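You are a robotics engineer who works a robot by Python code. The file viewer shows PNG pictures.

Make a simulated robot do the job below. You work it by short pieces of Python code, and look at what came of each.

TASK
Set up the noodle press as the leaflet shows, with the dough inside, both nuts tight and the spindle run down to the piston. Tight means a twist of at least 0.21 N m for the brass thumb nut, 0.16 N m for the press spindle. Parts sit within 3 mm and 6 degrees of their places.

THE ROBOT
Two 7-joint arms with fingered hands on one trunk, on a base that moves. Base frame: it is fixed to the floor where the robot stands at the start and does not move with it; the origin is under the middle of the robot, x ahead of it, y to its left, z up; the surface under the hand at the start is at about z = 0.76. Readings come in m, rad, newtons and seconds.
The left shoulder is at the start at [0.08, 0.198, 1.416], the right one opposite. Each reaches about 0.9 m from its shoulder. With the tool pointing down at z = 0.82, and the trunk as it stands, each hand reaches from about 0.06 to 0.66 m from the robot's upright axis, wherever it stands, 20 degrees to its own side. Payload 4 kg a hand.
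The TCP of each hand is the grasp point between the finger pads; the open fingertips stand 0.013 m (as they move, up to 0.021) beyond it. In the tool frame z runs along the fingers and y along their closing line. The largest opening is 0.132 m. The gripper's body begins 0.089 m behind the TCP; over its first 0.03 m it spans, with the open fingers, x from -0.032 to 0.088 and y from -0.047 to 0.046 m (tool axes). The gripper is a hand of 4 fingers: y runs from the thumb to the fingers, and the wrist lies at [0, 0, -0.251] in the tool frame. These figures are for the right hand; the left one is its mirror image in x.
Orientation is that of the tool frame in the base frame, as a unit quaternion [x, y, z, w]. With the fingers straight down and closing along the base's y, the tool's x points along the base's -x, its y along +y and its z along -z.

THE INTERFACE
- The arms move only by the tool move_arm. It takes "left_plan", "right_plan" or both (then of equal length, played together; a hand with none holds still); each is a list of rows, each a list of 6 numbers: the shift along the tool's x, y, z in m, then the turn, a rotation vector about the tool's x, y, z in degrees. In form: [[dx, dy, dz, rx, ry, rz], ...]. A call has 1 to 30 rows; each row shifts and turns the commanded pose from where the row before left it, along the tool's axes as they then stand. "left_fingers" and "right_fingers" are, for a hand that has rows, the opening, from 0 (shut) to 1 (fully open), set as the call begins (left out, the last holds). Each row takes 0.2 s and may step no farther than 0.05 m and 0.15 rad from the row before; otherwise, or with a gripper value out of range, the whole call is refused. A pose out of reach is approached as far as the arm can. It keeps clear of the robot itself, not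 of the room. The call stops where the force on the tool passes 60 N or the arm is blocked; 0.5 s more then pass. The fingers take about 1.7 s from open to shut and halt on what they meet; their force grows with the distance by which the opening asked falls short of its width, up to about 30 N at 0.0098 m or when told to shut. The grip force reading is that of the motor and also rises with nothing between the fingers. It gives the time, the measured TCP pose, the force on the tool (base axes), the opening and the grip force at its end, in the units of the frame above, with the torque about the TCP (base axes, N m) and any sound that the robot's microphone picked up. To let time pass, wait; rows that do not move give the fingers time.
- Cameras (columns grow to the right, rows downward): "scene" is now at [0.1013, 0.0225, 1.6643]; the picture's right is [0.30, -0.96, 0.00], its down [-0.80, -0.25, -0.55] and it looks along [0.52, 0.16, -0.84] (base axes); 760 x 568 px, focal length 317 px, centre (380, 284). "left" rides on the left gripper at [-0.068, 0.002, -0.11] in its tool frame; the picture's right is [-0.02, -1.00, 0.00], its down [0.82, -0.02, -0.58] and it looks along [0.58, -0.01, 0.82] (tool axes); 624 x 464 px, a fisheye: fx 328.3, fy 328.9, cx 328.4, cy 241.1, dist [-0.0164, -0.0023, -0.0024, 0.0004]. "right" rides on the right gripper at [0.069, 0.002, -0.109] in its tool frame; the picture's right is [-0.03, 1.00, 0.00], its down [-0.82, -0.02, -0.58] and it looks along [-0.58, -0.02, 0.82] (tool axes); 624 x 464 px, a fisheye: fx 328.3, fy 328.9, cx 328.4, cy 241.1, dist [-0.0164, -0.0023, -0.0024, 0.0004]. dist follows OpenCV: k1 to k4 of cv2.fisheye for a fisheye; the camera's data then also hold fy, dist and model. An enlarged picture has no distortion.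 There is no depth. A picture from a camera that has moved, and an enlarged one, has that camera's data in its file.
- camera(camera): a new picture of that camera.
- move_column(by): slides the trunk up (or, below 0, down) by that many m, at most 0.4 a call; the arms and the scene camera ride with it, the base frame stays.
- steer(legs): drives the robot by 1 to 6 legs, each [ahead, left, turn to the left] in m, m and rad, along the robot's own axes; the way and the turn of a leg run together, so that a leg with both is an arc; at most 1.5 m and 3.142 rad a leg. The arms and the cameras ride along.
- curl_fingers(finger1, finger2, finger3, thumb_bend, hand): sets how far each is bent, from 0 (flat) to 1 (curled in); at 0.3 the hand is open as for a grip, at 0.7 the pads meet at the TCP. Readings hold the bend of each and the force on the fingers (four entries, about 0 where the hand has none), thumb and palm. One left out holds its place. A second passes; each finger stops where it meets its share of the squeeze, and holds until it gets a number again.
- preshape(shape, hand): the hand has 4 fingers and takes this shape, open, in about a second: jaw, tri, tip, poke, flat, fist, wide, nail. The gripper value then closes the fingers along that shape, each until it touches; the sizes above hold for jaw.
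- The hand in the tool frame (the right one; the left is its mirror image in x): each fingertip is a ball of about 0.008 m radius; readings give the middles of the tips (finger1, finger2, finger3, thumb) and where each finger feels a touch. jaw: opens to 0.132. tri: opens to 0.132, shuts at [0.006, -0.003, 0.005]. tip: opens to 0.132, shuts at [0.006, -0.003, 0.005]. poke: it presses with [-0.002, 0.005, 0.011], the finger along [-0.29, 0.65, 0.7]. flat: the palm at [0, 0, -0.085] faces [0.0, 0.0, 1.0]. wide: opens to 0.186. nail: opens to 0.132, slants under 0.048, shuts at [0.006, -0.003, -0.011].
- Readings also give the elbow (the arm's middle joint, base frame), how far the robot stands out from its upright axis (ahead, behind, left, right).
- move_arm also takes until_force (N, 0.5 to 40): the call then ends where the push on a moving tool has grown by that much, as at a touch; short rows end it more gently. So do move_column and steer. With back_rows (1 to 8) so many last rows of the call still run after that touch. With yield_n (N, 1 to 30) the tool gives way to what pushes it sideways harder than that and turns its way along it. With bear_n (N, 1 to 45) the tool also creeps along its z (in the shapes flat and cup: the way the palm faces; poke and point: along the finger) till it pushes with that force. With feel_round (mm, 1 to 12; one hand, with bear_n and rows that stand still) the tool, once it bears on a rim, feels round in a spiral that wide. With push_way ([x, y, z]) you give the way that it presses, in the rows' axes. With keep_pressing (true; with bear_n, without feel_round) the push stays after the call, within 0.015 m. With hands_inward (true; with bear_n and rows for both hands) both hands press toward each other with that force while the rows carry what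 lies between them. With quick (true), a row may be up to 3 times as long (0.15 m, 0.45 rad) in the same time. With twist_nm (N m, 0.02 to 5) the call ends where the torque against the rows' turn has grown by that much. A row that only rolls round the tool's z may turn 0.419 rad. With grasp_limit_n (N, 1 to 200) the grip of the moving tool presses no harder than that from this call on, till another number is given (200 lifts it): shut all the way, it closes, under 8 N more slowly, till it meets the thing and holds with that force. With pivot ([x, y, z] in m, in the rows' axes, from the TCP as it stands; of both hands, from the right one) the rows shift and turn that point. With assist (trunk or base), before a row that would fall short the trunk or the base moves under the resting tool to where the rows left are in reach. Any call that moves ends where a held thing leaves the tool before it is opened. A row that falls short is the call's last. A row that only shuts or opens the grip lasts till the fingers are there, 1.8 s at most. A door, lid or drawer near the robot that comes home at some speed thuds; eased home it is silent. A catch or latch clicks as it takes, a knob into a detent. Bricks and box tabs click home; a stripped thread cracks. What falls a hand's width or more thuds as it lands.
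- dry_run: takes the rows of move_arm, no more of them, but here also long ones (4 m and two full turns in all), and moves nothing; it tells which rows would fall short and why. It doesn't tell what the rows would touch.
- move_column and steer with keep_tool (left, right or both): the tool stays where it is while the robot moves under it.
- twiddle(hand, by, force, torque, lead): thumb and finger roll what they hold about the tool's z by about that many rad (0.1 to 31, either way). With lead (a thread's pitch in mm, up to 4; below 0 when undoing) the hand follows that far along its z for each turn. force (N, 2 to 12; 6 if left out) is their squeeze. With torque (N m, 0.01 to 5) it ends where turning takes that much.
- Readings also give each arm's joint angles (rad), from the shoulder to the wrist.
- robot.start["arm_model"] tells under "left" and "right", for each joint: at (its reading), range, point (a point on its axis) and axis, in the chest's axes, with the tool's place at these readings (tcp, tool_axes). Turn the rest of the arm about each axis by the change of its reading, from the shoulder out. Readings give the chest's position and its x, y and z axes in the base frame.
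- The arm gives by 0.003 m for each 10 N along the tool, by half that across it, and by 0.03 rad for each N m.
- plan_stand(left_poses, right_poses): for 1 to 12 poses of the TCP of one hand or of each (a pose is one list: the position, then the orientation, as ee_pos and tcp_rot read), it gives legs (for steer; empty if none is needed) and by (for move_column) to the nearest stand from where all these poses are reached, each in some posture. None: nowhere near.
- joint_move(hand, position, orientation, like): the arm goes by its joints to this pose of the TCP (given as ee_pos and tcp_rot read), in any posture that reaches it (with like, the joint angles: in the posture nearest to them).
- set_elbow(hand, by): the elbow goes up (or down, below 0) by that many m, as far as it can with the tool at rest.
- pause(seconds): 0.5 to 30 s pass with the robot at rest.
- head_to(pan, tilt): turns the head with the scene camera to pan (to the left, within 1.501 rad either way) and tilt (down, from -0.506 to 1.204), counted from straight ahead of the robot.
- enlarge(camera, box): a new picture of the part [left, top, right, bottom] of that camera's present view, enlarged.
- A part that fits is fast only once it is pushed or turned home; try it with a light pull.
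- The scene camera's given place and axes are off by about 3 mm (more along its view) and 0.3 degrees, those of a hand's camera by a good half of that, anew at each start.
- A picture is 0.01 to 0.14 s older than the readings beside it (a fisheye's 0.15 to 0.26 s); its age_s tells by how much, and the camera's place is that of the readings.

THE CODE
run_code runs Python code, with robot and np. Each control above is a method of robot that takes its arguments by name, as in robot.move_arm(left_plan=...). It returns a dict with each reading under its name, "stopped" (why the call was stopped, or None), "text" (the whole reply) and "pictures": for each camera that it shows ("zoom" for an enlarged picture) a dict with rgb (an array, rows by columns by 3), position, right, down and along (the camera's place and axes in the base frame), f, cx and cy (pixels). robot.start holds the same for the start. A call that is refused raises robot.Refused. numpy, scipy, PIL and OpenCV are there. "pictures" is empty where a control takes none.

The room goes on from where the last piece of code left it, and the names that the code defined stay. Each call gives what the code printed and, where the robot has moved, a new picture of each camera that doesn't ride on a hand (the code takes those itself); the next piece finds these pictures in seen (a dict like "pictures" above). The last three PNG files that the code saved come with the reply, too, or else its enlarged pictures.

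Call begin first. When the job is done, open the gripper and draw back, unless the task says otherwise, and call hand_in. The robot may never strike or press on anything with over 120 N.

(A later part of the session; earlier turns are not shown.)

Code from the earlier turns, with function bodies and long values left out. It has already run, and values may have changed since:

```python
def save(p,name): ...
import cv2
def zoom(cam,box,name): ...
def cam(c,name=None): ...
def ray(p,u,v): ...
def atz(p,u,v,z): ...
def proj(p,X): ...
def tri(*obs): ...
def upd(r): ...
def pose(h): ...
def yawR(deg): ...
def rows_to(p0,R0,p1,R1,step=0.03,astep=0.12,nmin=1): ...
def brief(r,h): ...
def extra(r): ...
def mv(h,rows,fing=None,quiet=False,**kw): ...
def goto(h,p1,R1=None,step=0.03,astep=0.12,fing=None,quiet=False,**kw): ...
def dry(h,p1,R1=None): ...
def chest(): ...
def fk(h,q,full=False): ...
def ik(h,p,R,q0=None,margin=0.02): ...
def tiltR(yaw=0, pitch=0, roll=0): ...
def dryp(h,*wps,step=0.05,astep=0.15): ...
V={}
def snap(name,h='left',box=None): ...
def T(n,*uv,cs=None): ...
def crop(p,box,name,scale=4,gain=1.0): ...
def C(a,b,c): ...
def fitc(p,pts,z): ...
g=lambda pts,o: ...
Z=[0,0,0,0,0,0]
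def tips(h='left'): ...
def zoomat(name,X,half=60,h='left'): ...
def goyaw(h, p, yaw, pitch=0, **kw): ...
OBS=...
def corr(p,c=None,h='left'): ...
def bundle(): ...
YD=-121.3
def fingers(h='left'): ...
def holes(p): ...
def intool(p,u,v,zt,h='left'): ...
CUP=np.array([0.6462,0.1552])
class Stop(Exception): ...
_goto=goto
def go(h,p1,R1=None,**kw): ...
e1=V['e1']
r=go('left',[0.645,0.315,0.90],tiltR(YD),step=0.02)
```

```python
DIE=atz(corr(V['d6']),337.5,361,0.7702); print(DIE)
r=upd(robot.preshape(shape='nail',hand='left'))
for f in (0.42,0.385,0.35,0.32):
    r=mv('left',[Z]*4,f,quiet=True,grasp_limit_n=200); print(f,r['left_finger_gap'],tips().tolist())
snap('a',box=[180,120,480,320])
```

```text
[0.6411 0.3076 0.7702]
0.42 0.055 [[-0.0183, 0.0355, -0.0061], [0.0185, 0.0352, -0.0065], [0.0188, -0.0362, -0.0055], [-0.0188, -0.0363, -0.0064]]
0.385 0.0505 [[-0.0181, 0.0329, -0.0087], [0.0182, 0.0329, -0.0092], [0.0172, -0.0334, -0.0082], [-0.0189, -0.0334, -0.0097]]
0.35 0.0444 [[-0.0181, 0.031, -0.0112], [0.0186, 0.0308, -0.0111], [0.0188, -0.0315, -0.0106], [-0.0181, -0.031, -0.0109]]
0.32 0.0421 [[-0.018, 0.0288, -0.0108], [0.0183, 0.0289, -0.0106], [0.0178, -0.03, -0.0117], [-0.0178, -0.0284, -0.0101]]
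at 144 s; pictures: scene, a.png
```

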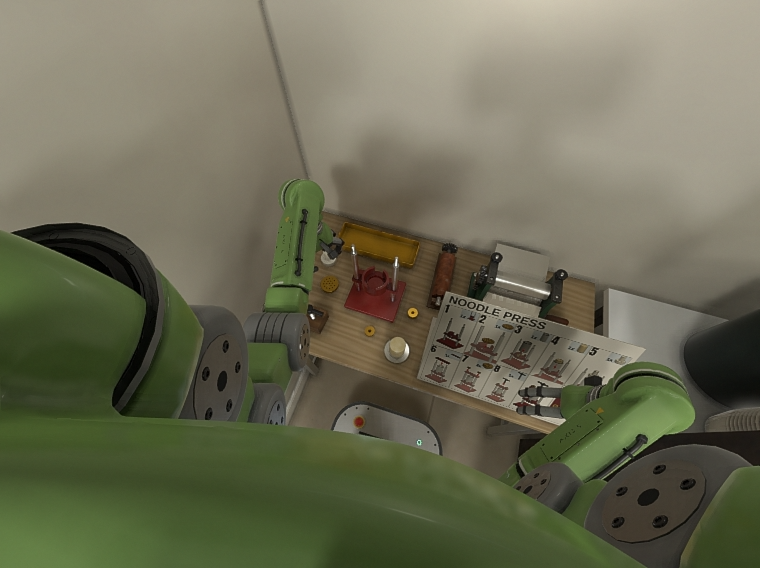

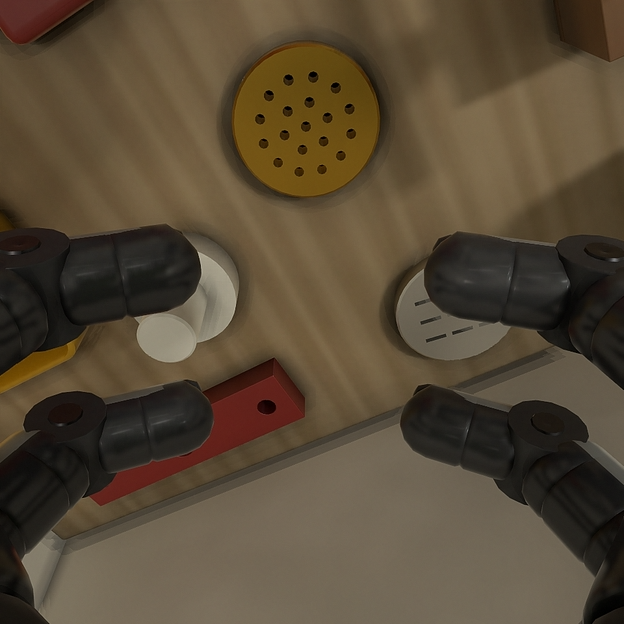

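```python
r=mv('left',[Z]*3,0.40,quiet=True)
r=go('left',[DIE[0],DIE[1],0.80],tiltR(YD),step=0.015)
r=go('left',[DIE[0],DIE[1],0.778],tiltR(YD),step=0.005,until_force=4)
snap('a',box=[220,130,440,330]); fingers()
print('die in tool at present',pose('left')[1].inv().apply(np.array([DIE[0],DIE[1],0.77])-pose('left')[0]), proj(corr(V['a']),DIE))
```

```text
left t=147.2 p [0.6404 0.3062 0.8   ] eul [   0.    -0.2 -121.4] F [-0.3, 0.4, -0.7] M [0.01, -0.01, -0.01] gap 0.0524 grip 0.1 stop: None
left t=148.6 p [0.6409 0.3086 0.7789] eul [   0.1   -0.1 -121.4] F [0.4, 0.1, -0.3] M [-0.03, 0.0, -0.01] gap 0.0524 grip 0.1 stop: None
 forces [0.1, 0.1, 0.0, 0.1, 0.1, 0.0] bend [0.56, 0.57, 0.57, 0.4] tips [[-0.0177, 0.0352, -0.0069], [0.0185, 0.034, -0.0082], [0.0184, -0.0339, -0.0085], [-0.018, -0.0339, -0.0075]] touch None
die in tool at present [-0.0005  0.0008  0.009 ] [[311.5707 262.2392]]
at 149 s; pictures: scene, a.png
```

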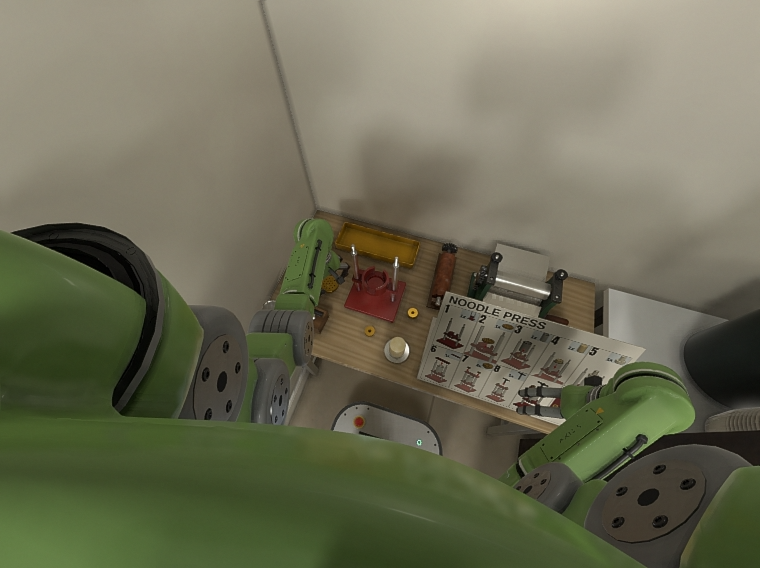

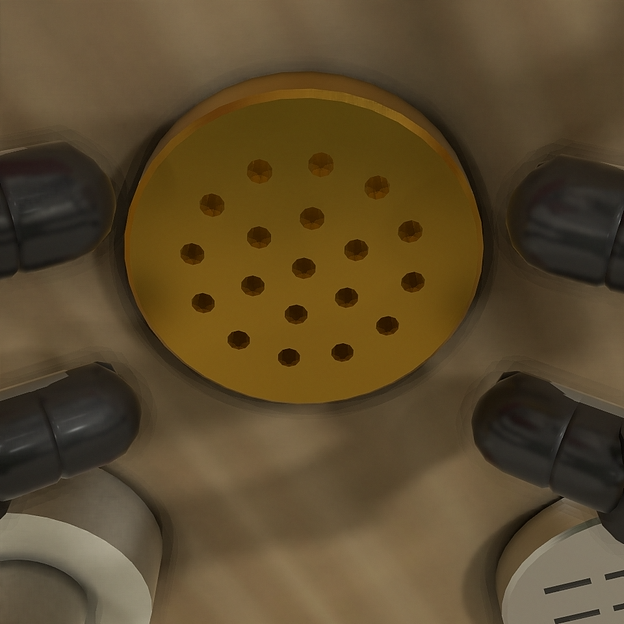

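```python
t=intool(V['a'],304,268,0.009); print(t)
P,R=pose('left'); X=P+R.apply(t); print(X)
r=_goto('left',[X[0],X[1],0.755],tiltR(YD),step=0.002,until_force=3); fingers()
if r['left_ee_pos'][2]<0.767:
    r=mv('left',[Z]*10,0.36,bear_n=3); fingers()
    r=mv('left',[Z]*10,bear_n=3); fingers()
    r=mv('left',[Z]*8,0.0,bear_n=3,grasp_limit_n=8); fingers()
snap('a',box=[220,130,440,330]);
```

```text
[0.0007 0.002  0.009 ]
[0.6428 0.308  0.77  ]
left t=152.0 p [0.645  0.3068 0.7616] eul [   0.2   -0.1 -121.4] F [-0.5, -0.1, -0.6] M [0.0, 0.0, -0.01] gap 0.0524 grip 0.0 stop: stopped in row 12 (left hand): the force on the tool changed by as much as was asked; the commanded pose now lies on the row's line, as far along as the tool got
   > stopped in row 12 (left hand): the force on the tool changed by as much as was asked; the commanded pose now lies on the row's line, as far along as the tool got
 forces [0.0, 0.0, 0.1, 0.0, 0.1, 0.0] bend [0.56, 0.57, 0.57, 0.4] tips [[-0.0183, 0.0341, -0.0071], [0.0185, 0.034, -0.0082], [0.0184, -0.0339, -0.0085], [-0.018, -0.0339, -0.0075]] touch None
left t=155.3 p [0.6435 0.3072 0.7578] eul [  -0.3    0.2 -121.4] F [1.0, 1.4, 0.9] M [-0.09, 0.0, 0.01] gap 0.0462 grip 1.7 stop: None
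 forces [4.1, 1.1, 1.8, 0.0, 1.4, 0.1] bend [0.61, 0.61, 0.6, 0.45] tips [[-0.018, 0.0302, -0.0099], [0.0175, 0.0298, -0.0104], [0.0185, -0.0298, -0.0099], [-0.0186, -0.0301, -0.0095]] touch [[-0.0176, 0.0252, -0.0069], [0.0157, 0.024, -0.01], [0.0158, -0.0253, -0.0101], [-0.015, -0.0253, -0.0097]]
left t=157.0 p [0.6432 0.3068 0.7574] eul [  -0.2    0.1 -121.4] F [-0.1, 0.3, 1.8] M [-0.01, -0.01, -0.02] gap 0.0479 grip 0.2 stop: stopped in row 6 (left hand): the held thing left the tool; the commanded pose is now the measured one
   > stopped in row 6 (left hand): the held thing left the tool; the commanded pose is now the measured one
 forces [0.9, 0.4, 0.3, 0.1, 0.1, 0.1] bend [0.6, 0.59, 0.59, 0.4] tips [[-0.018, 0.031, -0.0105], [0.0181, 0.0317, -0.0113], [0.018, -0.031, -0.0111], [-0.0186, -0.0321, -0.0116]] touch [[-0.0205, 0.0269, -0.0035], [0.0161, 0.0264, -0.0016], None, None]
left t=159.6 p [0.6423 0.3075 0.7579] eul [  -0.3    0.2 -121.4] F [1.1, 0.6, 1.6] M [-0.03, 0.03, -0.02] gap 0.0423 grip 8.2 stop: None
 forces [7.1, 7.5, 6.5, 0.1, 10.5, 0.0] bend [0.61, 0.61, 0.61, 0.46] tips [[-0.0178, 0.0285, -0.0111], [0.0179, 0.0287, -0.0101], [0.0177, -0.0293, -0.0106], [-0.019, -0.0294, -0.0111]] touch [[-0.0164, 0.0242, -0.0103], [0.0163, 0.0235, -0.0107], [0.0154, -0.0239, -0.0105], [-0.0146, -0.0249, -0.0052]]
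at 160 s; pictures: scene, a.png
```

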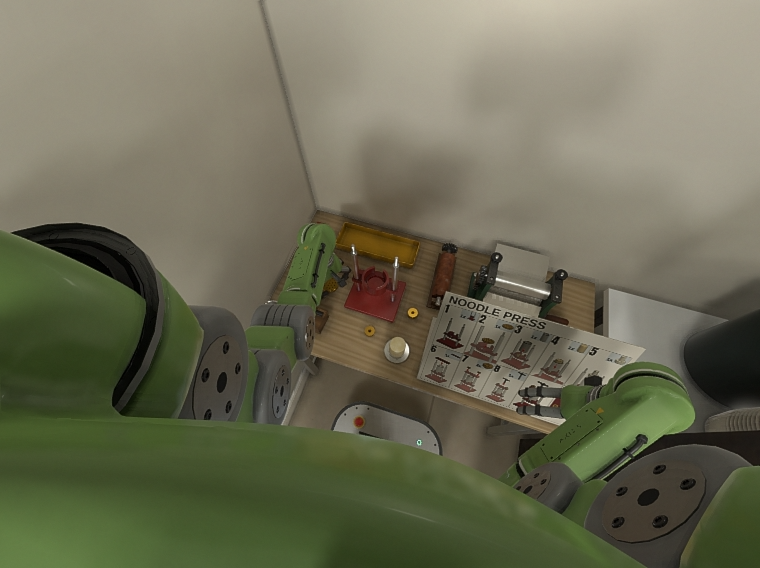

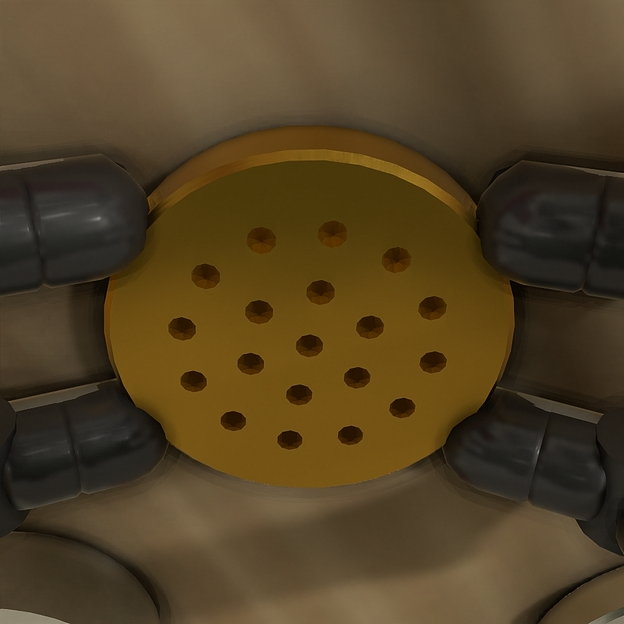

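```python
r=mv('left',[Z]*5,0.0,grasp_limit_n=15); fingers()
r=mv('left',[[0,0,-0.002,0,0,0]]*3+[Z]*3); fingers()
snap('a',box=[220,130,440,330])
for i in range(2):
    r=mv('left',[[0,0,-0.012,0,0,0],Z,[0,0,0.012,0,0,0],Z,[0.008,0,0,0,0,0],[-0.008,0,0,0,0,0],Z,Z]); fingers()
    if r['stopped']: break
snap('b',box=[220,130,440,330]);
```

```text
left t=161.2 p [0.6448 0.3067 0.7572] eul [  -0.2    0.1 -121.4] F [0.5, 0.0, 1.1] M [0.01, -0.03, 0.01] gap 0.0415 grip 14.8 stop: None
 forces [13.6, 15.0, 13.8, 0.0, 20.0, 0.0] bend [0.62, 0.62, 0.62, 0.47] tips [[-0.0176, 0.0295, -0.0117], [0.0181, 0.0286, -0.0118], [0.0177, -0.029, -0.0116], [-0.0176, -0.0276, -0.0105]] touch [[-0.0158, 0.0244, -0.0112], [0.0152, 0.0245, -0.0089], [0.0143, -0.0244, -0.0093], [-0.0148, -0.0237, -0.0085]]
left t=162.6 p [0.6442 0.3071 0.7623] eul [  -0.3    0.2 -121.6] F [0.4, 0.3, -1.7] M [-0.01, 0.01, -0.01] gap 0.0414 grip 15.1 stop: None
 forces [13.4, 13.5, 14.1, 0.0, 19.0, 0.0] bend [0.62, 0.62, 0.62, 0.47] tips [[-0.0177, 0.0286, -0.0121], [0.0181, 0.0286, -0.0118], [0.0177, -0.029, -0.0116], [-0.0176, -0.0276, -0.0105]] touch [[-0.0158, 0.0247, -0.0118], [0.0155, 0.0239, -0.0101], [0.0142, -0.0243, -0.0082], [-0.0161, -0.0238, -0.0091]]
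left t=164.9 p [0.6429 0.3066 0.7638] eul [  -0.3    0.2 -121.6] F [0.1, 0.0, -1.8] M [0.0, 0.01, -0.02] gap 0.0412 grip 14.9 stop: None
 forces [13.1, 13.4, 13.1, 0.1, 18.6, 0.1] bend [0.62, 0.62, 0.62, 0.47] tips [[-0.0186, 0.0288, -0.011], [0.018, 0.0291, -0.0108], [0.0184, -0.0276, -0.0122], [-0.0176, -0.0276, -0.0105]] touch [[-0.0158, 0.0243, -0.0111], [0.0168, 0.0238, -0.011], [0.0149, -0.0237, -0.0091], [-0.0148, -0.0232, -0.0082]]
left t=166.6 p [0.6424 0.3066 0.7633] eul [  -0.3    0.2 -121.4] F [-0.4, -0.3, -1.8] M [0.01, 0.01, 0.01] gap 0.0407 grip 14.7 stop: None
 forces [13.3, 13.6, 14.0, 0.1, 18.0, 0.1] bend [0.62, 0.61, 0.62, 0.47] tips [[-0.0186, 0.0288, -0.011], [0.018, 0.0291, -0.0108], [0.0184, -0.0276, -0.0122], [-0.0176, -0.0276, -0.0105]] touch [[-0.0169, 0.0238, -0.0105], [0.0164, 0.0247, -0.0098], [0.0154, -0.0235, -0.01], [-0.0149, -0.0232, -0.0088]]
at 167 s; pictures: scene, a.png, b.png
```

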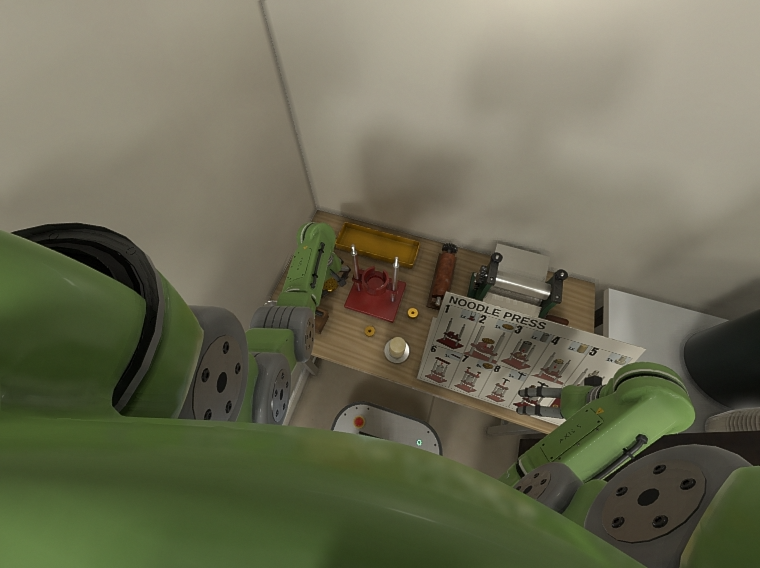

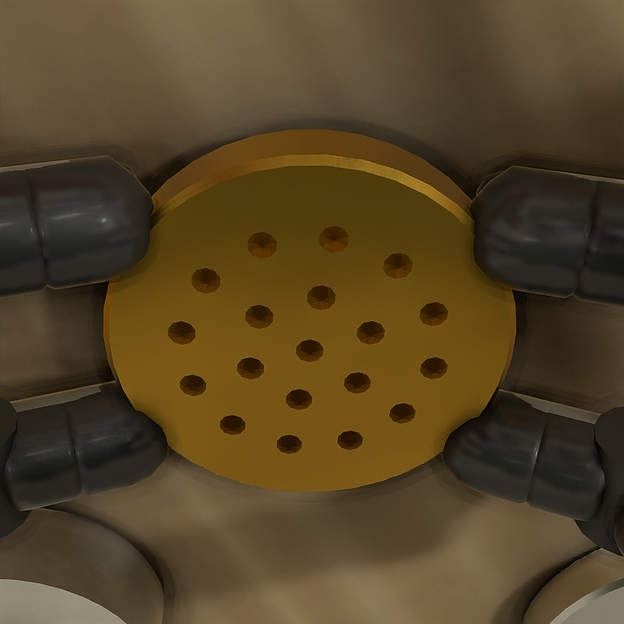

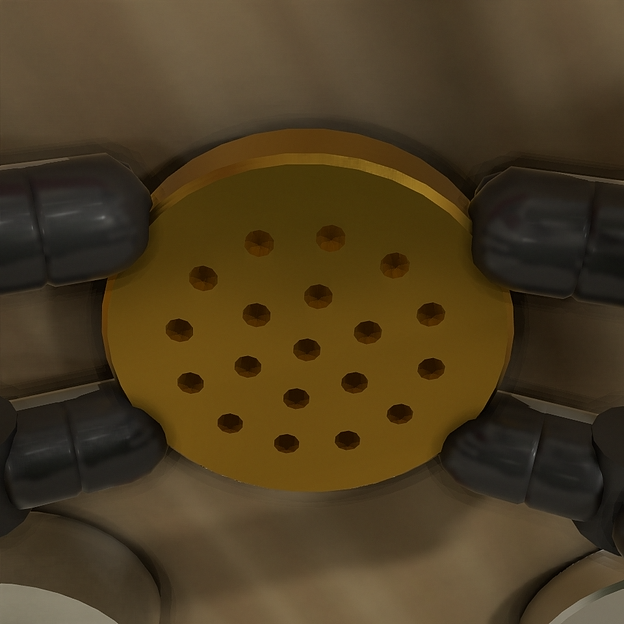

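```python
r=mv('left',[[0,0,0.002,0,0,0],Z,Z])
r=upd(robot.curl_fingers(finger1=0.43,finger3=0.43,hand='left')); brief(r,'left'); extra(r); fingers()
r=upd(robot.pause(seconds=1)); fingers()
snap('a',box=[220,130,440,330])
r=mv('left',[[0,0,-0.002,0,0,0]]*3+[[0,0,0.002,0,0,0]]*2+[Z]*2); fingers()
snap('b',box=[220,130,440,330]);
```

```text
left t=167.8 p [0.6438 0.3067 0.761 ] eul [  -0.3    0.2 -121.4] F [-0.9, -0.6, -1.7] M [0.05, -0.01, 0.04] gap 0.0407 grip 14.9 stop: None
left t=168.7 p [0.6427 0.3067 0.7604] eul [  -0.2    0.1 -121.4] F [-1.3, 0.9, -0.3] M [-0.05, -0.01, -0.01] gap 0.0524 grip 17.0 stop: None
 forces [2.0, 13.5, 0.0, 0.0, 17.4, 0.0] bend [0.54, 0.62, 0.53, 0.46] tips [[-0.018, 0.0393, -0.0087], [0.0185, 0.0276, -0.0113], [0.0181, -0.04, -0.0076], [-0.0176, -0.0276, -0.0105]] touch [[-0.0203, 0.0357, 0.0011], [0.0147, 0.024, -0.0089], None, [-0.0152, -0.0249, -0.0091]]
 forces [3.4, 13.6, 3.0, 0.1, 17.0, 0.0] bend [0.53, 0.62, 0.52, 0.43] tips [[-0.0179, 0.0399, -0.0052], [0.0185, 0.0276, -0.0113], [0.0189, -0.0412, -0.0063], [-0.0179, -0.0292, -0.0105]] touch [[-0.02, 0.0375, 0.0026], [0.0143, 0.023, -0.0092], [0.0175, -0.0392, 0.0031], [-0.0147, -0.0253, -0.0087]]
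left t=171.9 p [0.6439 0.3072 0.766 ] eul [  -0.2    0.3 -121.6] F [-0.5, 0.3, 5.4] M [0.02, 0.03, 0.01] gap 0.0649 grip 15.8 stop: None
 forces [3.6, 12.7, 3.6, 0.0, 12.3, 0.0] bend [0.45, 0.62, 0.44, 0.4] tips [[-0.0179, 0.0502, -0.004], [0.0185, 0.0276, -0.0113], [0.0181, -0.0521, -0.003], [-0.0179, -0.0292, -0.0105]] touch [[-0.0202, 0.0513, 0.0057], [0.0153, 0.0233, -0.0086], [0.0166, -0.0535, 0.006], [-0.0138, -0.0254, -0.0085]]
at 172 s; pictures: scene, a.png, b.png
```

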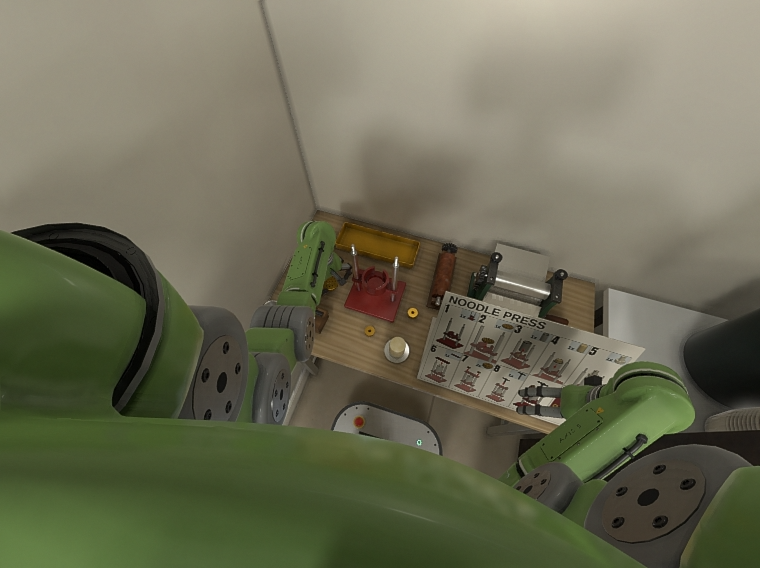

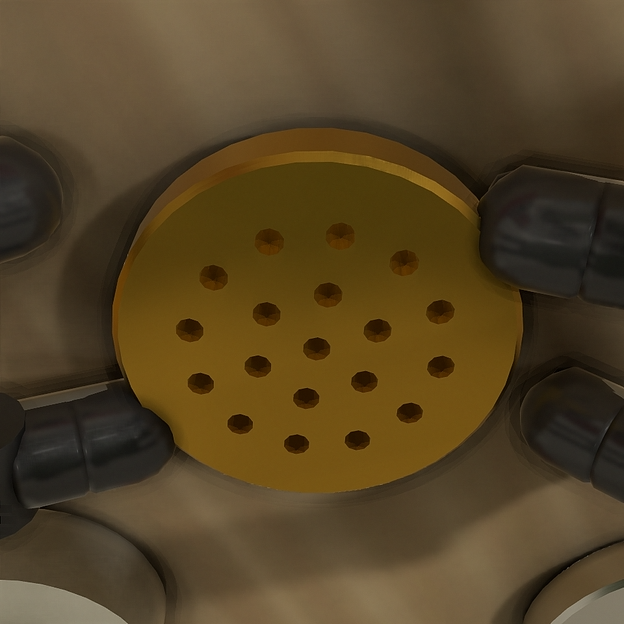

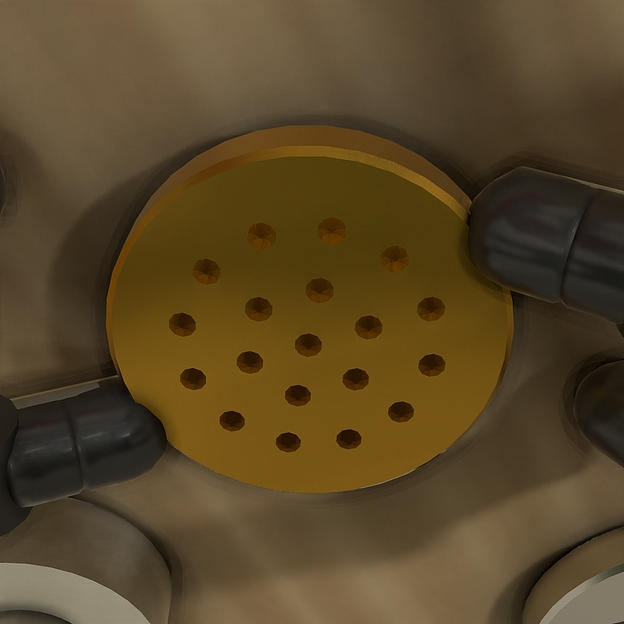

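```python
r=mv('left',[[0,0,-0.0015,0,0,0]]*7+[Z]*2); fingers()
r=upd(robot.pause(seconds=4)); fingers()
snap('a',box=[220,130,440,330])
r=mv('left',[[0,0,-0.004,0,0,0],Z,[0,0,0.004,0,0,0],Z,[0.003,0,0,0,0,0],[-0.003,0,0,0,0,0],Z,Z]); fingers()
snap('b',box=[220,130,440,330]);
```

```text
left t=174.3 p [0.6439 0.3062 0.7728] eul [  -0.3    0.2 -121.4] F [-0.2, 0.3, -2.1] M [-0.03, 0.02, -0.01] gap 0.0652 grip 8.5 stop: None
 forces [0.1, 8.1, 0.0, 0.0, 8.4, 0.1] bend [0.43, 0.6, 0.43, 1.0] tips [[-0.017, 0.053, -0.0025], [0.0184, 0.0312, -0.0097], [0.0175, -0.0533, -0.0011], [-0.0182, -0.0256, -0.0112]] touch [None, [0.0163, 0.0255, -0.0096], None, [-0.0136, -0.0217, -0.01]]
 forces [0.0, 8.1, 0.0, 0.0, 8.5, 0.0] bend [0.43, 0.6, 0.43, 1.0] tips [[-0.0181, 0.0535, -0.0008], [0.0184, 0.0312, -0.0097], [0.0175, -0.0533, -0.0011], [-0.0182, -0.0256, -0.0112]] touch [None, [0.0164, 0.0263, -0.0102], None, [-0.0143, -0.0224, -0.0096]]
left t=180.7 p [0.6434 0.3083 0.7727] eul [  -0.3    0.2 -121.4] F [-0.1, 0.3, -2.7] M [-0.02, 0.02, 0.02] gap 0.0648 grip 8.8 stop: None
 forces [0.1, 8.3, 0.0, 0.0, 8.6, 0.0] bend [0.43, 0.6, 0.43, 1.0] tips [[-0.0181, 0.0535, -0.0008], [0.0184, 0.0312, -0.0097], [0.0175, -0.0533, -0.0011], [-0.0182, -0.0256, -0.0112]] touch [None, [0.0165, 0.0251, -0.0099], None, [-0.0146, -0.0219, -0.0101]]
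at 181 s; pictures: scene, a.png, b.png
```

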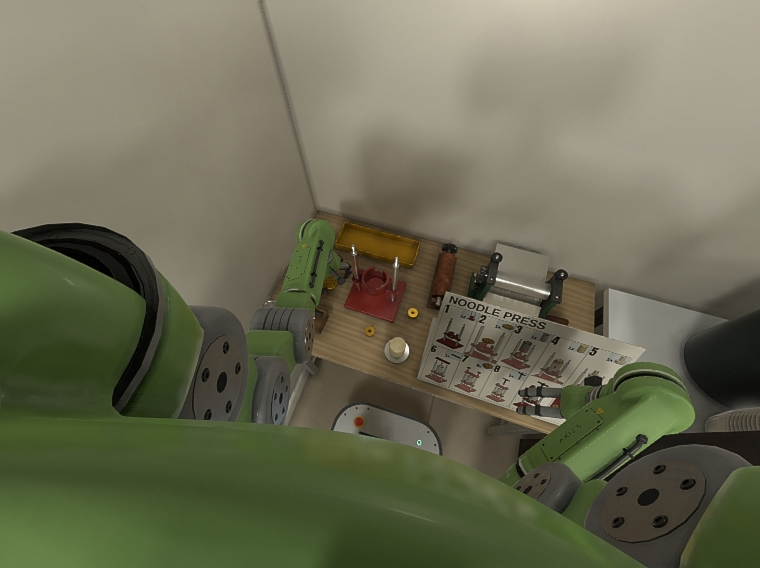

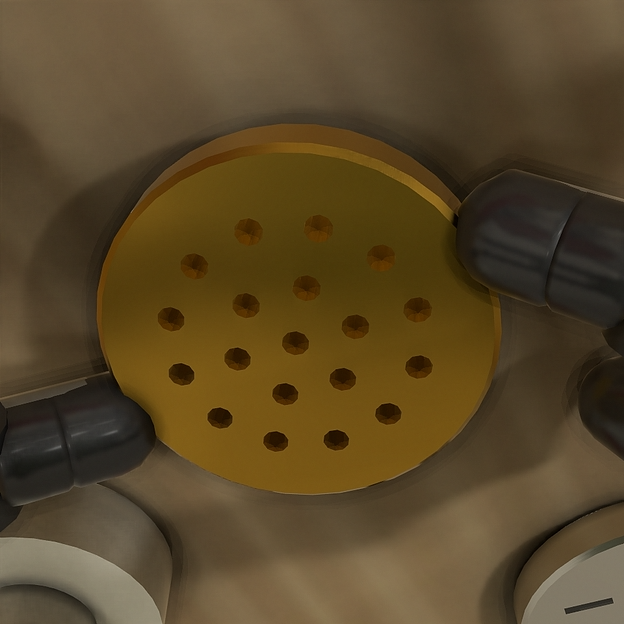

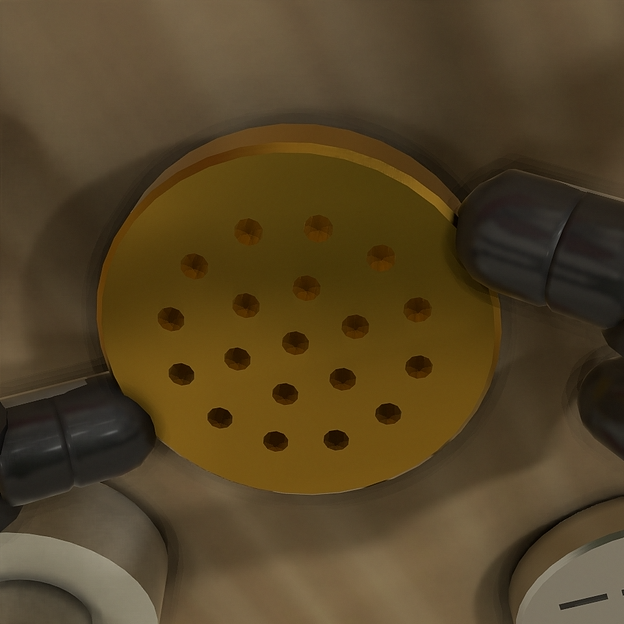

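```python
P,R=pose('left')
r=mv('left',[[0,0,0.0015,0,0,0]]*2+[Z])
r=mv('left',[Z]*6,0.0,grasp_limit_n=8); fingers()
r=_goto('left',[P[0],P[1],0.755],tiltR(YD),step=0.0015,until_force=3); fingers()
snap('a',box=[220,130,440,330]);
```

```text
left t=182.1 p [0.6436 0.3076 0.7704] eul [  -0.3    0.2 -121.4] F [0.6, 0.0, -2.4] M [-0.01, 0.01, 0.01] gap 0.0648 grip 7.8 stop: None
left t=183.8 p [0.6437 0.3073 0.7704] eul [  -0.3    0.2 -121.4] F [-0.3, 0.4, 0.3] M [-0.01, -0.03, -0.01] gap 0.0406 grip 0.1 stop: None
 forces [0.0, 0.1, 0.0, 0.0, 0.1, 0.1] bend [0.69, 0.58, 0.69, 0.41] tips [[-0.0182, 0.0185, -0.0104], [0.0185, 0.0327, -0.0106], [0.018, -0.0191, -0.0106], [-0.018, -0.0368, -0.0039]] touch None
left t=185.7 p [0.6434 0.307  0.7635] eul [  -0.4    0.2 -121.4] F [-1.0, 0.0, -0.9] M [0.01, 0.02, 0.04] gap 0.031 grip 7.8 stop: stopped in row 7 (left hand): the force on the tool changed by as much as was asked; the commanded pose now lies on the row's line, as far along as the tool got
   > stopped in row 7 (left hand): the force on the tool changed by as much as was asked; the commanded pose now lies on the row's line, as far along as the tool got
 forces [0.0, 5.0, 0.1, 0.0, 5.7, 0.0] bend [0.79, 0.62, 0.79, 0.4] tips [[-0.0182, 0.0003, -0.015], [0.0183, 0.0289, -0.0112], [0.0179, 0.0006, -0.015], [-0.0176, -0.0298, -0.0102]] touch [None, [0.0141, 0.0239, -0.0042], None, [-0.0134, -0.0259, -0.0023]]
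at 186 s; pictures: scene, a.png
```

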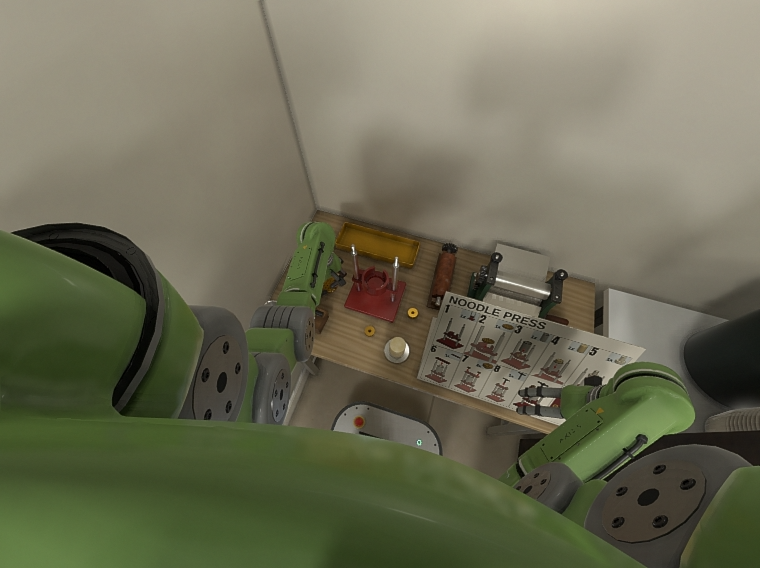

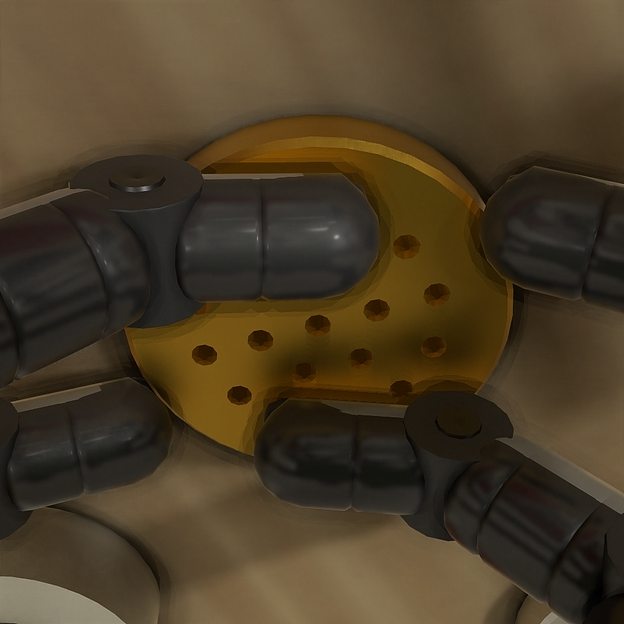

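```python
r=mv('left',[Z]*6,0.42,grasp_limit_n=200); fingers()
r=mv('left',[[0,0,-0.003,0,0,0]]*4)
r=mv('left',[Z]*4,0.39)
snap('a',box=[220,130,440,330]);
```

```text
left t=188.5 p [0.6462 0.308  0.7683] eul [  -0.1    0.1 -121.2] F [3.6, -0.7, 7.9] M [0.0, 0.32, 0.05] gap 0.0564 grip 0.0 stop: None
 forces [0.1, 0.0, 0.0, 0.0, 8.6, 0.0] bend [0.55, 0.55, 0.55, 0.46] tips [[-0.0178, 0.0361, -0.0052], [0.0181, 0.0358, -0.0054], [0.0174, -0.0365, -0.0062], [-0.0189, -0.0362, -0.0004]] touch [None, None, None, [-0.0171, -0.0359, 0.0088]]
left t=189.8 p [0.6424 0.3077 0.776 ] eul [   0.2    0.  -121.3] F [-0.3, -0.6, -0.9] M [-0.01, 0.02, -0.03] gap 0.0573 grip 0.0 stop: None
left t=191.1 p [0.6425 0.3077 0.7759] eul [   0.     0.  -121.3] F [-0.3, -0.4, 0.2] M [-0.01, 0.02, -0.02] gap 0.0512 grip 0.2 stop: None
at 192 s; pictures: scene, a.png
```

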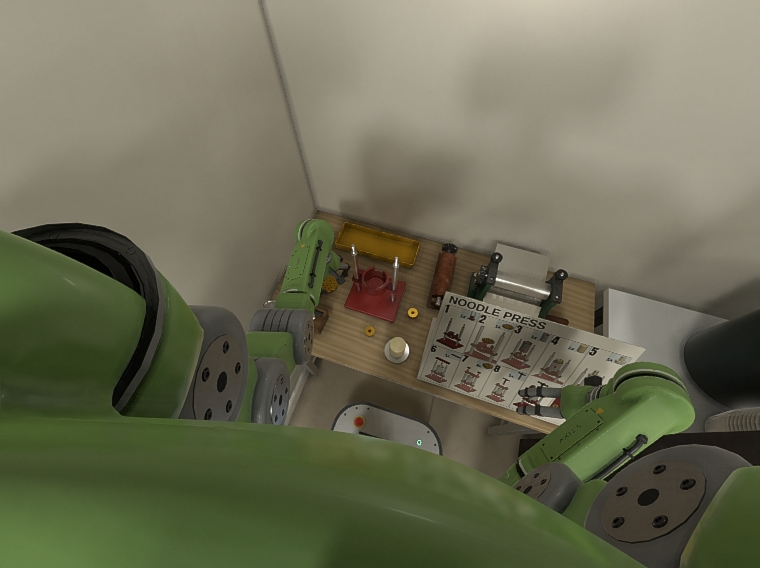

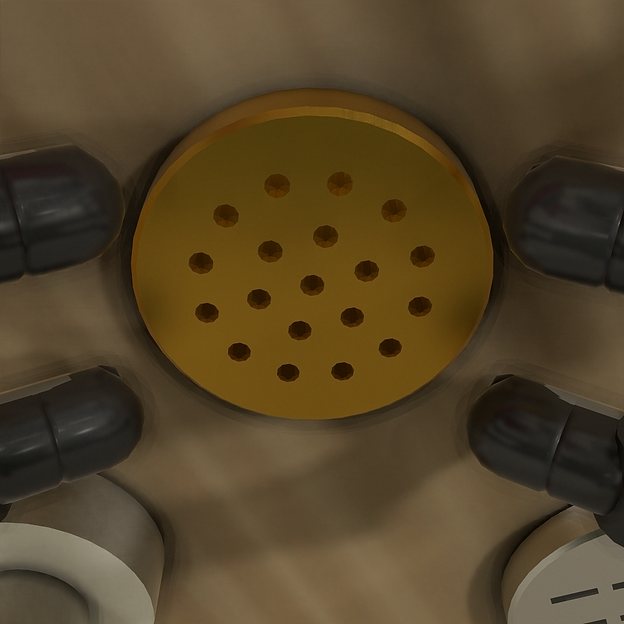

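```python
t=intool(V['a'],312.5,285,0.006); print(t)
P,R=pose('left'); X=P+R.apply(t); print(X)
r=_goto('left',[X[0],X[1],0.755],tiltR(YD),step=0.002,until_force=3); fingers()
assert r['left_ee_pos'][2]<0.764
r=mv('left',[Z]*10,0.36,bear_n=3); fingers()
r=mv('left',[Z]*8,bear_n=3); fingers()
r=mv('left',[Z]*8,0.0,bear_n=3,grasp_limit_n=8); fingers()
r=mv('left',[Z]*5,0.0,grasp_limit_n=15); fingers()
r=mv('left',[[0,0,-0.002,0,0,0]]*3+[Z]*2); fingers()
snap('a',box=[220,130,440,330]);
```

```text
[ 0.0016 -0.0004  0.006 ]
[0.6429 0.3093 0.7699]
left t=194.3 p [0.6446 0.3087 0.7602] eul [   0.     0.  -121.3] F [-0.7, 0.4, 0.8] M [0.01, 0.01, -0.02] gap 0.0512 grip 0.1 stop: stopped in row 11 (left hand): the force on the tool changed by as much as was asked; the commanded pose now lies on the row's line, as far along as the tool got
   > stopped in row 11 (left hand): the force on the tool changed by as much as was asked; the commanded pose now lies on the row's line, as far along as the tool got
 forces [0.0, 0.0, 0.0, 0.0, 0.1, 0.1] bend [0.57, 0.57, 0.57, 0.4] tips [[-0.0178, 0.0336, -0.0087], [0.0177, 0.0345, -0.0088], [0.0177, -0.0347, -0.0079], [-0.0178, -0.0342, -0.0075]] touch None
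left t=196.8 p [0.644  0.3071 0.7573] eul [   0.    -0.2 -121.3] F [-0.2, 0.3, 0.2] M [-0.02, -0.02, 0.02] gap 0.0424 grip 1.3 stop: None
 forces [2.7, 2.3, 3.0, 0.0, 2.7, 0.0] bend [0.61, 0.61, 0.61, 0.44] tips [[-0.0176, 0.0299, -0.0113], [0.018, 0.0295, -0.0106], [0.0171, -0.0301, -0.0105], [-0.0186, -0.0296, -0.01]] touch [[-0.0151, 0.0256, -0.01], [0.0152, 0.0234, -0.0113], [0.0152, -0.0253, -0.0112], [-0.0153, -0.0246, -0.0071]]
left t=198.5 p [0.644  0.3071 0.757 ] eul [   0.1    0.1 -121.3] F [-0.5, -0.2, 2.9] M [0.05, 0.0, 0.01] gap 0.0444 grip 0.1 stop: None
 forces [1.9, 0.5, 3.7, 0.0, 0.7, 0.0] bend [0.6, 0.6, 0.6, 0.42] tips [[-0.0189, 0.0311, -0.0111], [0.018, 0.0295, -0.0106], [0.0171, -0.0301, -0.0105], [-0.0196, -0.0308, -0.0109]] touch [[-0.0176, 0.0263, -0.0069], [0.015, 0.0244, -0.0114], [0.0182, -0.0265, -0.0061], [-0.0144, -0.0243, -0.0079]]
left t=200.7 p [0.6442 0.3085 0.7571] eul [   0.    -0.2 -121.3] F [-0.5, 1.0, 4.6] M [0.01, 0.15, 0.02] gap 0.0425 grip 8.1 stop: None
 forces [7.4, 6.8, 7.6, 0.0, 9.4, 0.1] bend [0.61, 0.62, 0.61, 0.44] tips [[-0.0182, 0.0291, -0.0101], [0.0183, 0.0294, -0.0113], [0.0174, -0.0291, -0.0111], [-0.0186, -0.0304, -0.0114]] touch [[-0.0162, 0.0245, -0.0094], [0.0152, 0.0243, -0.0116], [0.0162, -0.0248, -0.009], [-0.0158, -0.0272, -0.0055]]
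left t=201.8 p [0.6437 0.3078 0.7561] eul [   0.2    0.  -121.3] F [-0.8, 0.9, 3.2] M [-0.03, 0.02, 0.0] gap 0.0419 grip 14.9 stop: None
 forces [14.5, 12.2, 14.2, 0.0, 13.8, 0.0] bend [0.62, 0.62, 0.62, 0.45] tips [[-0.0178, 0.0285, -0.0115], [0.0174, 0.0279, -0.0114], [0.0179, -0.0287, -0.0119], [-0.0184, -0.0294, -0.0112]] touch [[-0.015, 0.0239, -0.0078], [0.0152, 0.0228, -0.0102], [0.0154, -0.0251, -0.0099], [-0.0157, -0.0247, -0.0094]]
left t=202.9 p [0.6425 0.3089 0.7616] eul [   0.1   -0.1 -121.3] F [-0.7, 0.6, -1.4] M [0.01, -0.02, 0.02] gap 0.0416 grip 15.2 stop: None
 forces [13.0, 11.5, 12.9, 0.0, 13.4, 0.0] bend [0.62, 0.62, 0.62, 0.45] tips [[-0.0175, 0.0273, -0.0108], [0.0174, 0.0279, -0.0114], [0.0179, -0.0287, -0.0119], [-0.0184, -0.0294, -0.0112]] touch [[-0.0142, 0.023, -0.0106], [0.0151, 0.0227, -0.0095], [0.0145, -0.0253, -0.011], [-0.0155, -0.0239, -0.0099]]
at 203 s; pictures: scene, a.png
```

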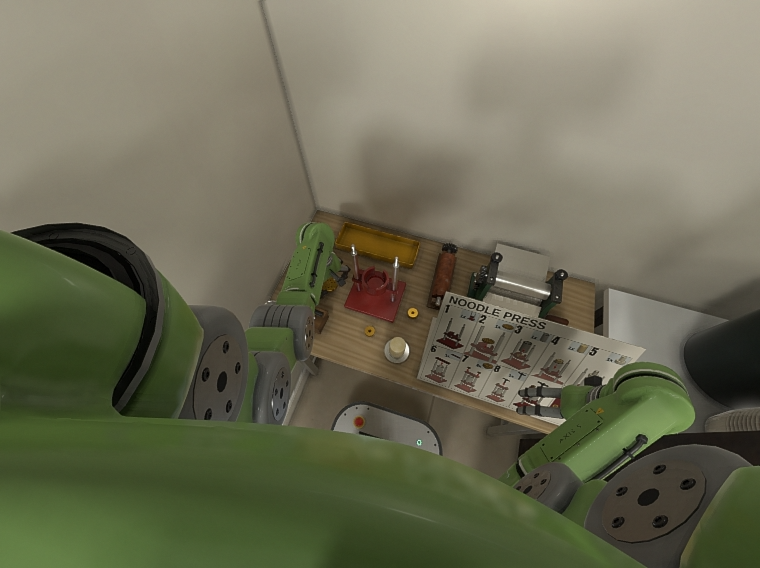

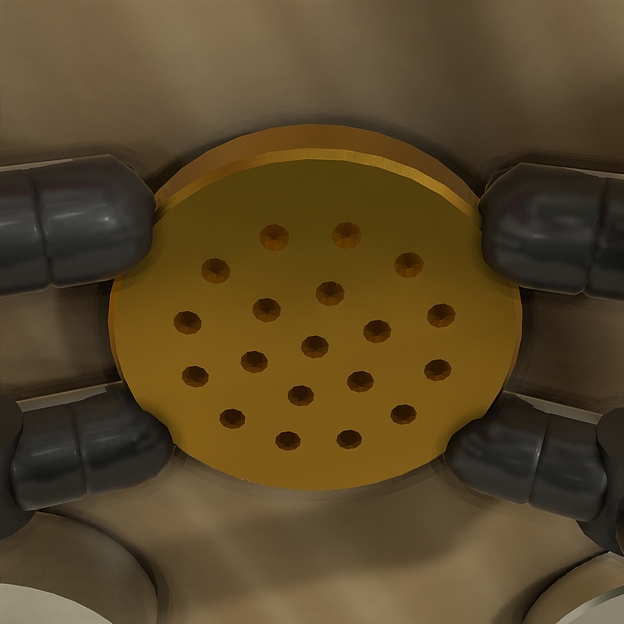

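```python
r=mv('left',[[0,0,-0.002,0,0,0]]*3+[Z]*2)
r=upd(robot.curl_fingers(finger2=0.42,thumb_bend=0.38,hand='left')); brief(r,'left'); extra(r); fingers()
r=upd(robot.pause(seconds=1)); fingers()
snap('a',box=[220,130,440,330])
r=mv('left',[[0,0,-0.0015,0,0,0]]*4+[Z]*12); fingers()
r=mv('left',[[0,0,-0.004,0,0,0],Z,[0,0,0.004,0,0,0],Z,[0.003,0,0,0,0,0],[-0.003,0,0,0,0,0],Z,Z]); fingers()
snap('b',box=[220,130,440,330]);
```

```text
left t=204.5 p [0.6431 0.3076 0.768 ] eul [   0.2    0.  -121.3] F [0.0, 0.2, -1.5] M [0.01, 0.02, 0.02] gap 0.0416 grip 15.4 stop: None
left t=205.4 p [0.6429 0.3076 0.768 ] eul [   0.    -0.2 -121.3] F [-0.4, 0.2, -1.7] M [-0.03, 0.0, 0.01] gap 0.0597 grip 6.8 stop: None
 forces [6.8, 0.0, 6.9, 0.1, 0.3, 0.1] bend [0.61, 0.56, 0.61, 0.4] tips [[-0.0186, 0.0285, -0.011], [0.0185, 0.0356, -0.0081], [0.0186, -0.0286, -0.0109], [-0.0175, -0.0449, -0.0022]] touch [[-0.0147, 0.0243, -0.0103], None, [0.015, -0.0251, -0.0101], [-0.0142, -0.0438, 0.0069]]
 forces [6.6, 0.0, 6.8, 0.0, 8.0, 0.0] bend [0.61, 0.52, 0.61, 0.37] tips [[-0.0186, 0.0285, -0.011], [0.0186, 0.0397, -0.0031], [0.0186, -0.0286, -0.0109], [-0.0174, -0.054, 0.0027]] touch [[-0.0149, 0.0241, -0.0098], None, [0.0153, -0.0251, -0.0098], [-0.0191, -0.0572, 0.0106]]
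left t=210.2 p [0.6446 0.3083 0.7736] eul [   0.2    0.3 -121.4] F [0.2, 0.0, -1.8] M [-0.03, 0.01, 0.01] gap 0.0703 grip 6.6 stop: None
 forces [6.5, 0.1, 6.8, 0.0, 0.1, 0.0] bend [0.61, 0.42, 0.61, 0.4] tips [[-0.0186, 0.0285, -0.011], [0.0179, 0.0539, 0.002], [0.0186, -0.0286, -0.0109], [-0.0177, -0.0546, 0.0039]] touch [[-0.0146, 0.0245, -0.0096], None, [0.0155, -0.0255, -0.0102], None]
left t=211.9 p [0.6434 0.3078 0.7736] eul [   0.2    0.1 -121.3] F [-0.4, -1.3, -1.9] M [0.0, 0.0, 0.04] gap 0.0703 grip 7.0 stop: None
 forces [6.5, 0.0, 6.7, 0.0, 0.0, 0.0] bend [0.61, 0.42, 0.61, 0.4] tips [[-0.0186, 0.0285, -0.011], [0.0179, 0.0539, 0.002], [0.0186, -0.0286, -0.0109], [-0.0177, -0.0546, 0.0039]] touch [[-0.015, 0.0233, -0.0092], None, [0.014, -0.0249, -0.0103], None]
at 212 s; pictures: scene, a.png, b.png
```

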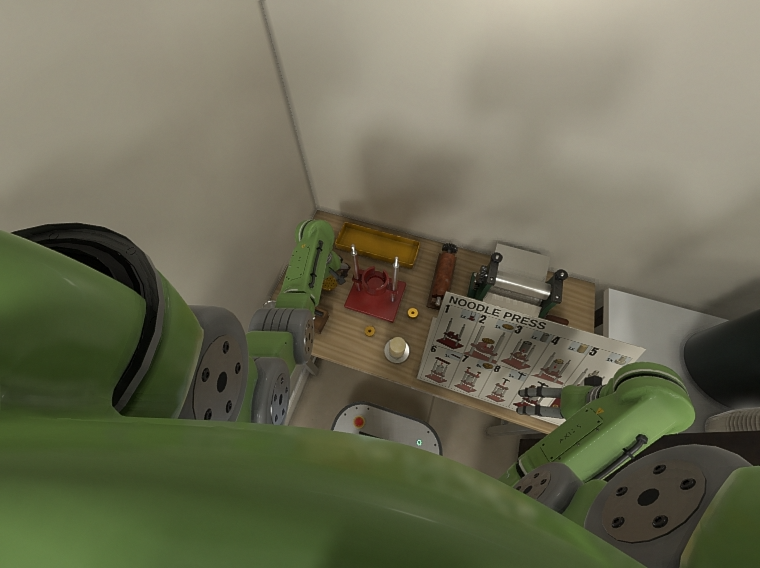

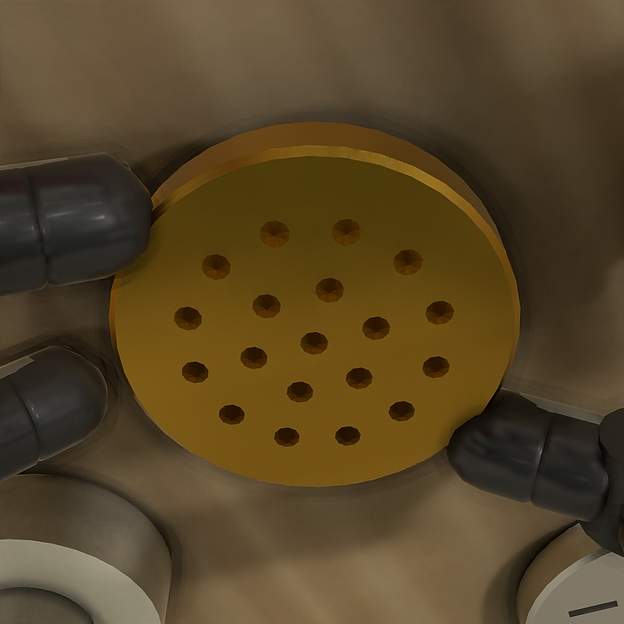

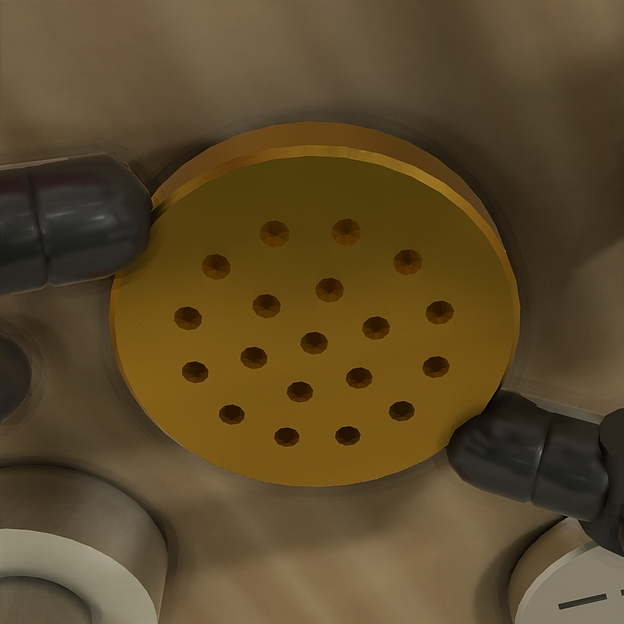

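```python
r=upd(robot.curl_fingers(finger2=0.2,thumb_bend=0.2,hand='left')); r=upd(robot.pause(seconds=2)); fingers()
P,R=pose('left')
r=_goto('left',[P[0],P[1],0.762],tiltR(YD),step=0.0015,until_force=2); fingers()
r=mv('left',[Z]*14,0.0,grasp_limit_n=15); fingers()
snap('a',box=[220,130,440,330]);
```

```text
forces [6.5, 0.0, 6.6, 0.0, 0.1, 0.0] bend [0.61, 0.38, 0.61, 0.39] tips [[-0.0186, 0.0285, -0.011], [0.0178, 0.0599, 0.0053], [0.0186, -0.0286, -0.0109], [-0.018, -0.0621, 0.0064]] touch [[-0.015, 0.0233, -0.0097], None, [0.0149, -0.025, -0.0102], None]
left t=216.5 p [0.6437 0.3075 0.7731] eul [  -0.     0.2 -121.3] F [0.4, 0.0, 0.0] M [-0.01, 0.08, 0.0] gap 0.0817 grip 7.4 stop: stopped in row 3 (left hand): the force on the tool changed by as much as was asked; the commanded pose now lies on the row's line, as far along as the tool got
   > stopped in row 3 (left hand): the force on the tool changed by as much as was asked; the commanded pose now lies on the row's line, as far along as the tool got
 forces [6.5, 0.0, 6.7, 0.1, 1.6, 0.0] bend [0.61, 0.34, 0.61, 0.36] tips [[-0.0186, 0.0285, -0.011], [0.018, 0.0681, 0.004], [0.0186, -0.0286, -0.0109], [-0.0189, -0.0654, 0.0067]] touch [[-0.015, 0.0239, -0.0096], None, [0.0151, -0.0248, -0.0098], [-0.0195, -0.0658, 0.0128]]
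left t=219.8 p [0.6433 0.3076 0.7732] eul [   0.2    0.1 -121.4] F [-0.5, 0.2, 0.9] M [-0.01, 0.0, 0.02] gap 0.0811 grip 0.0 stop: None
 forces [0.1, 0.0, 0.1, 0.0, 0.0, 0.1] bend [0.62, 0.71, 0.61, 0.31] tips [[-0.0186, 0.0285, -0.011], [0.0182, 0.0162, -0.0109], [0.0174, -0.0294, -0.0102], [-0.0191, -0.0727, 0.0048]] touch None
at 220 s; pictures: scene, a.png
```

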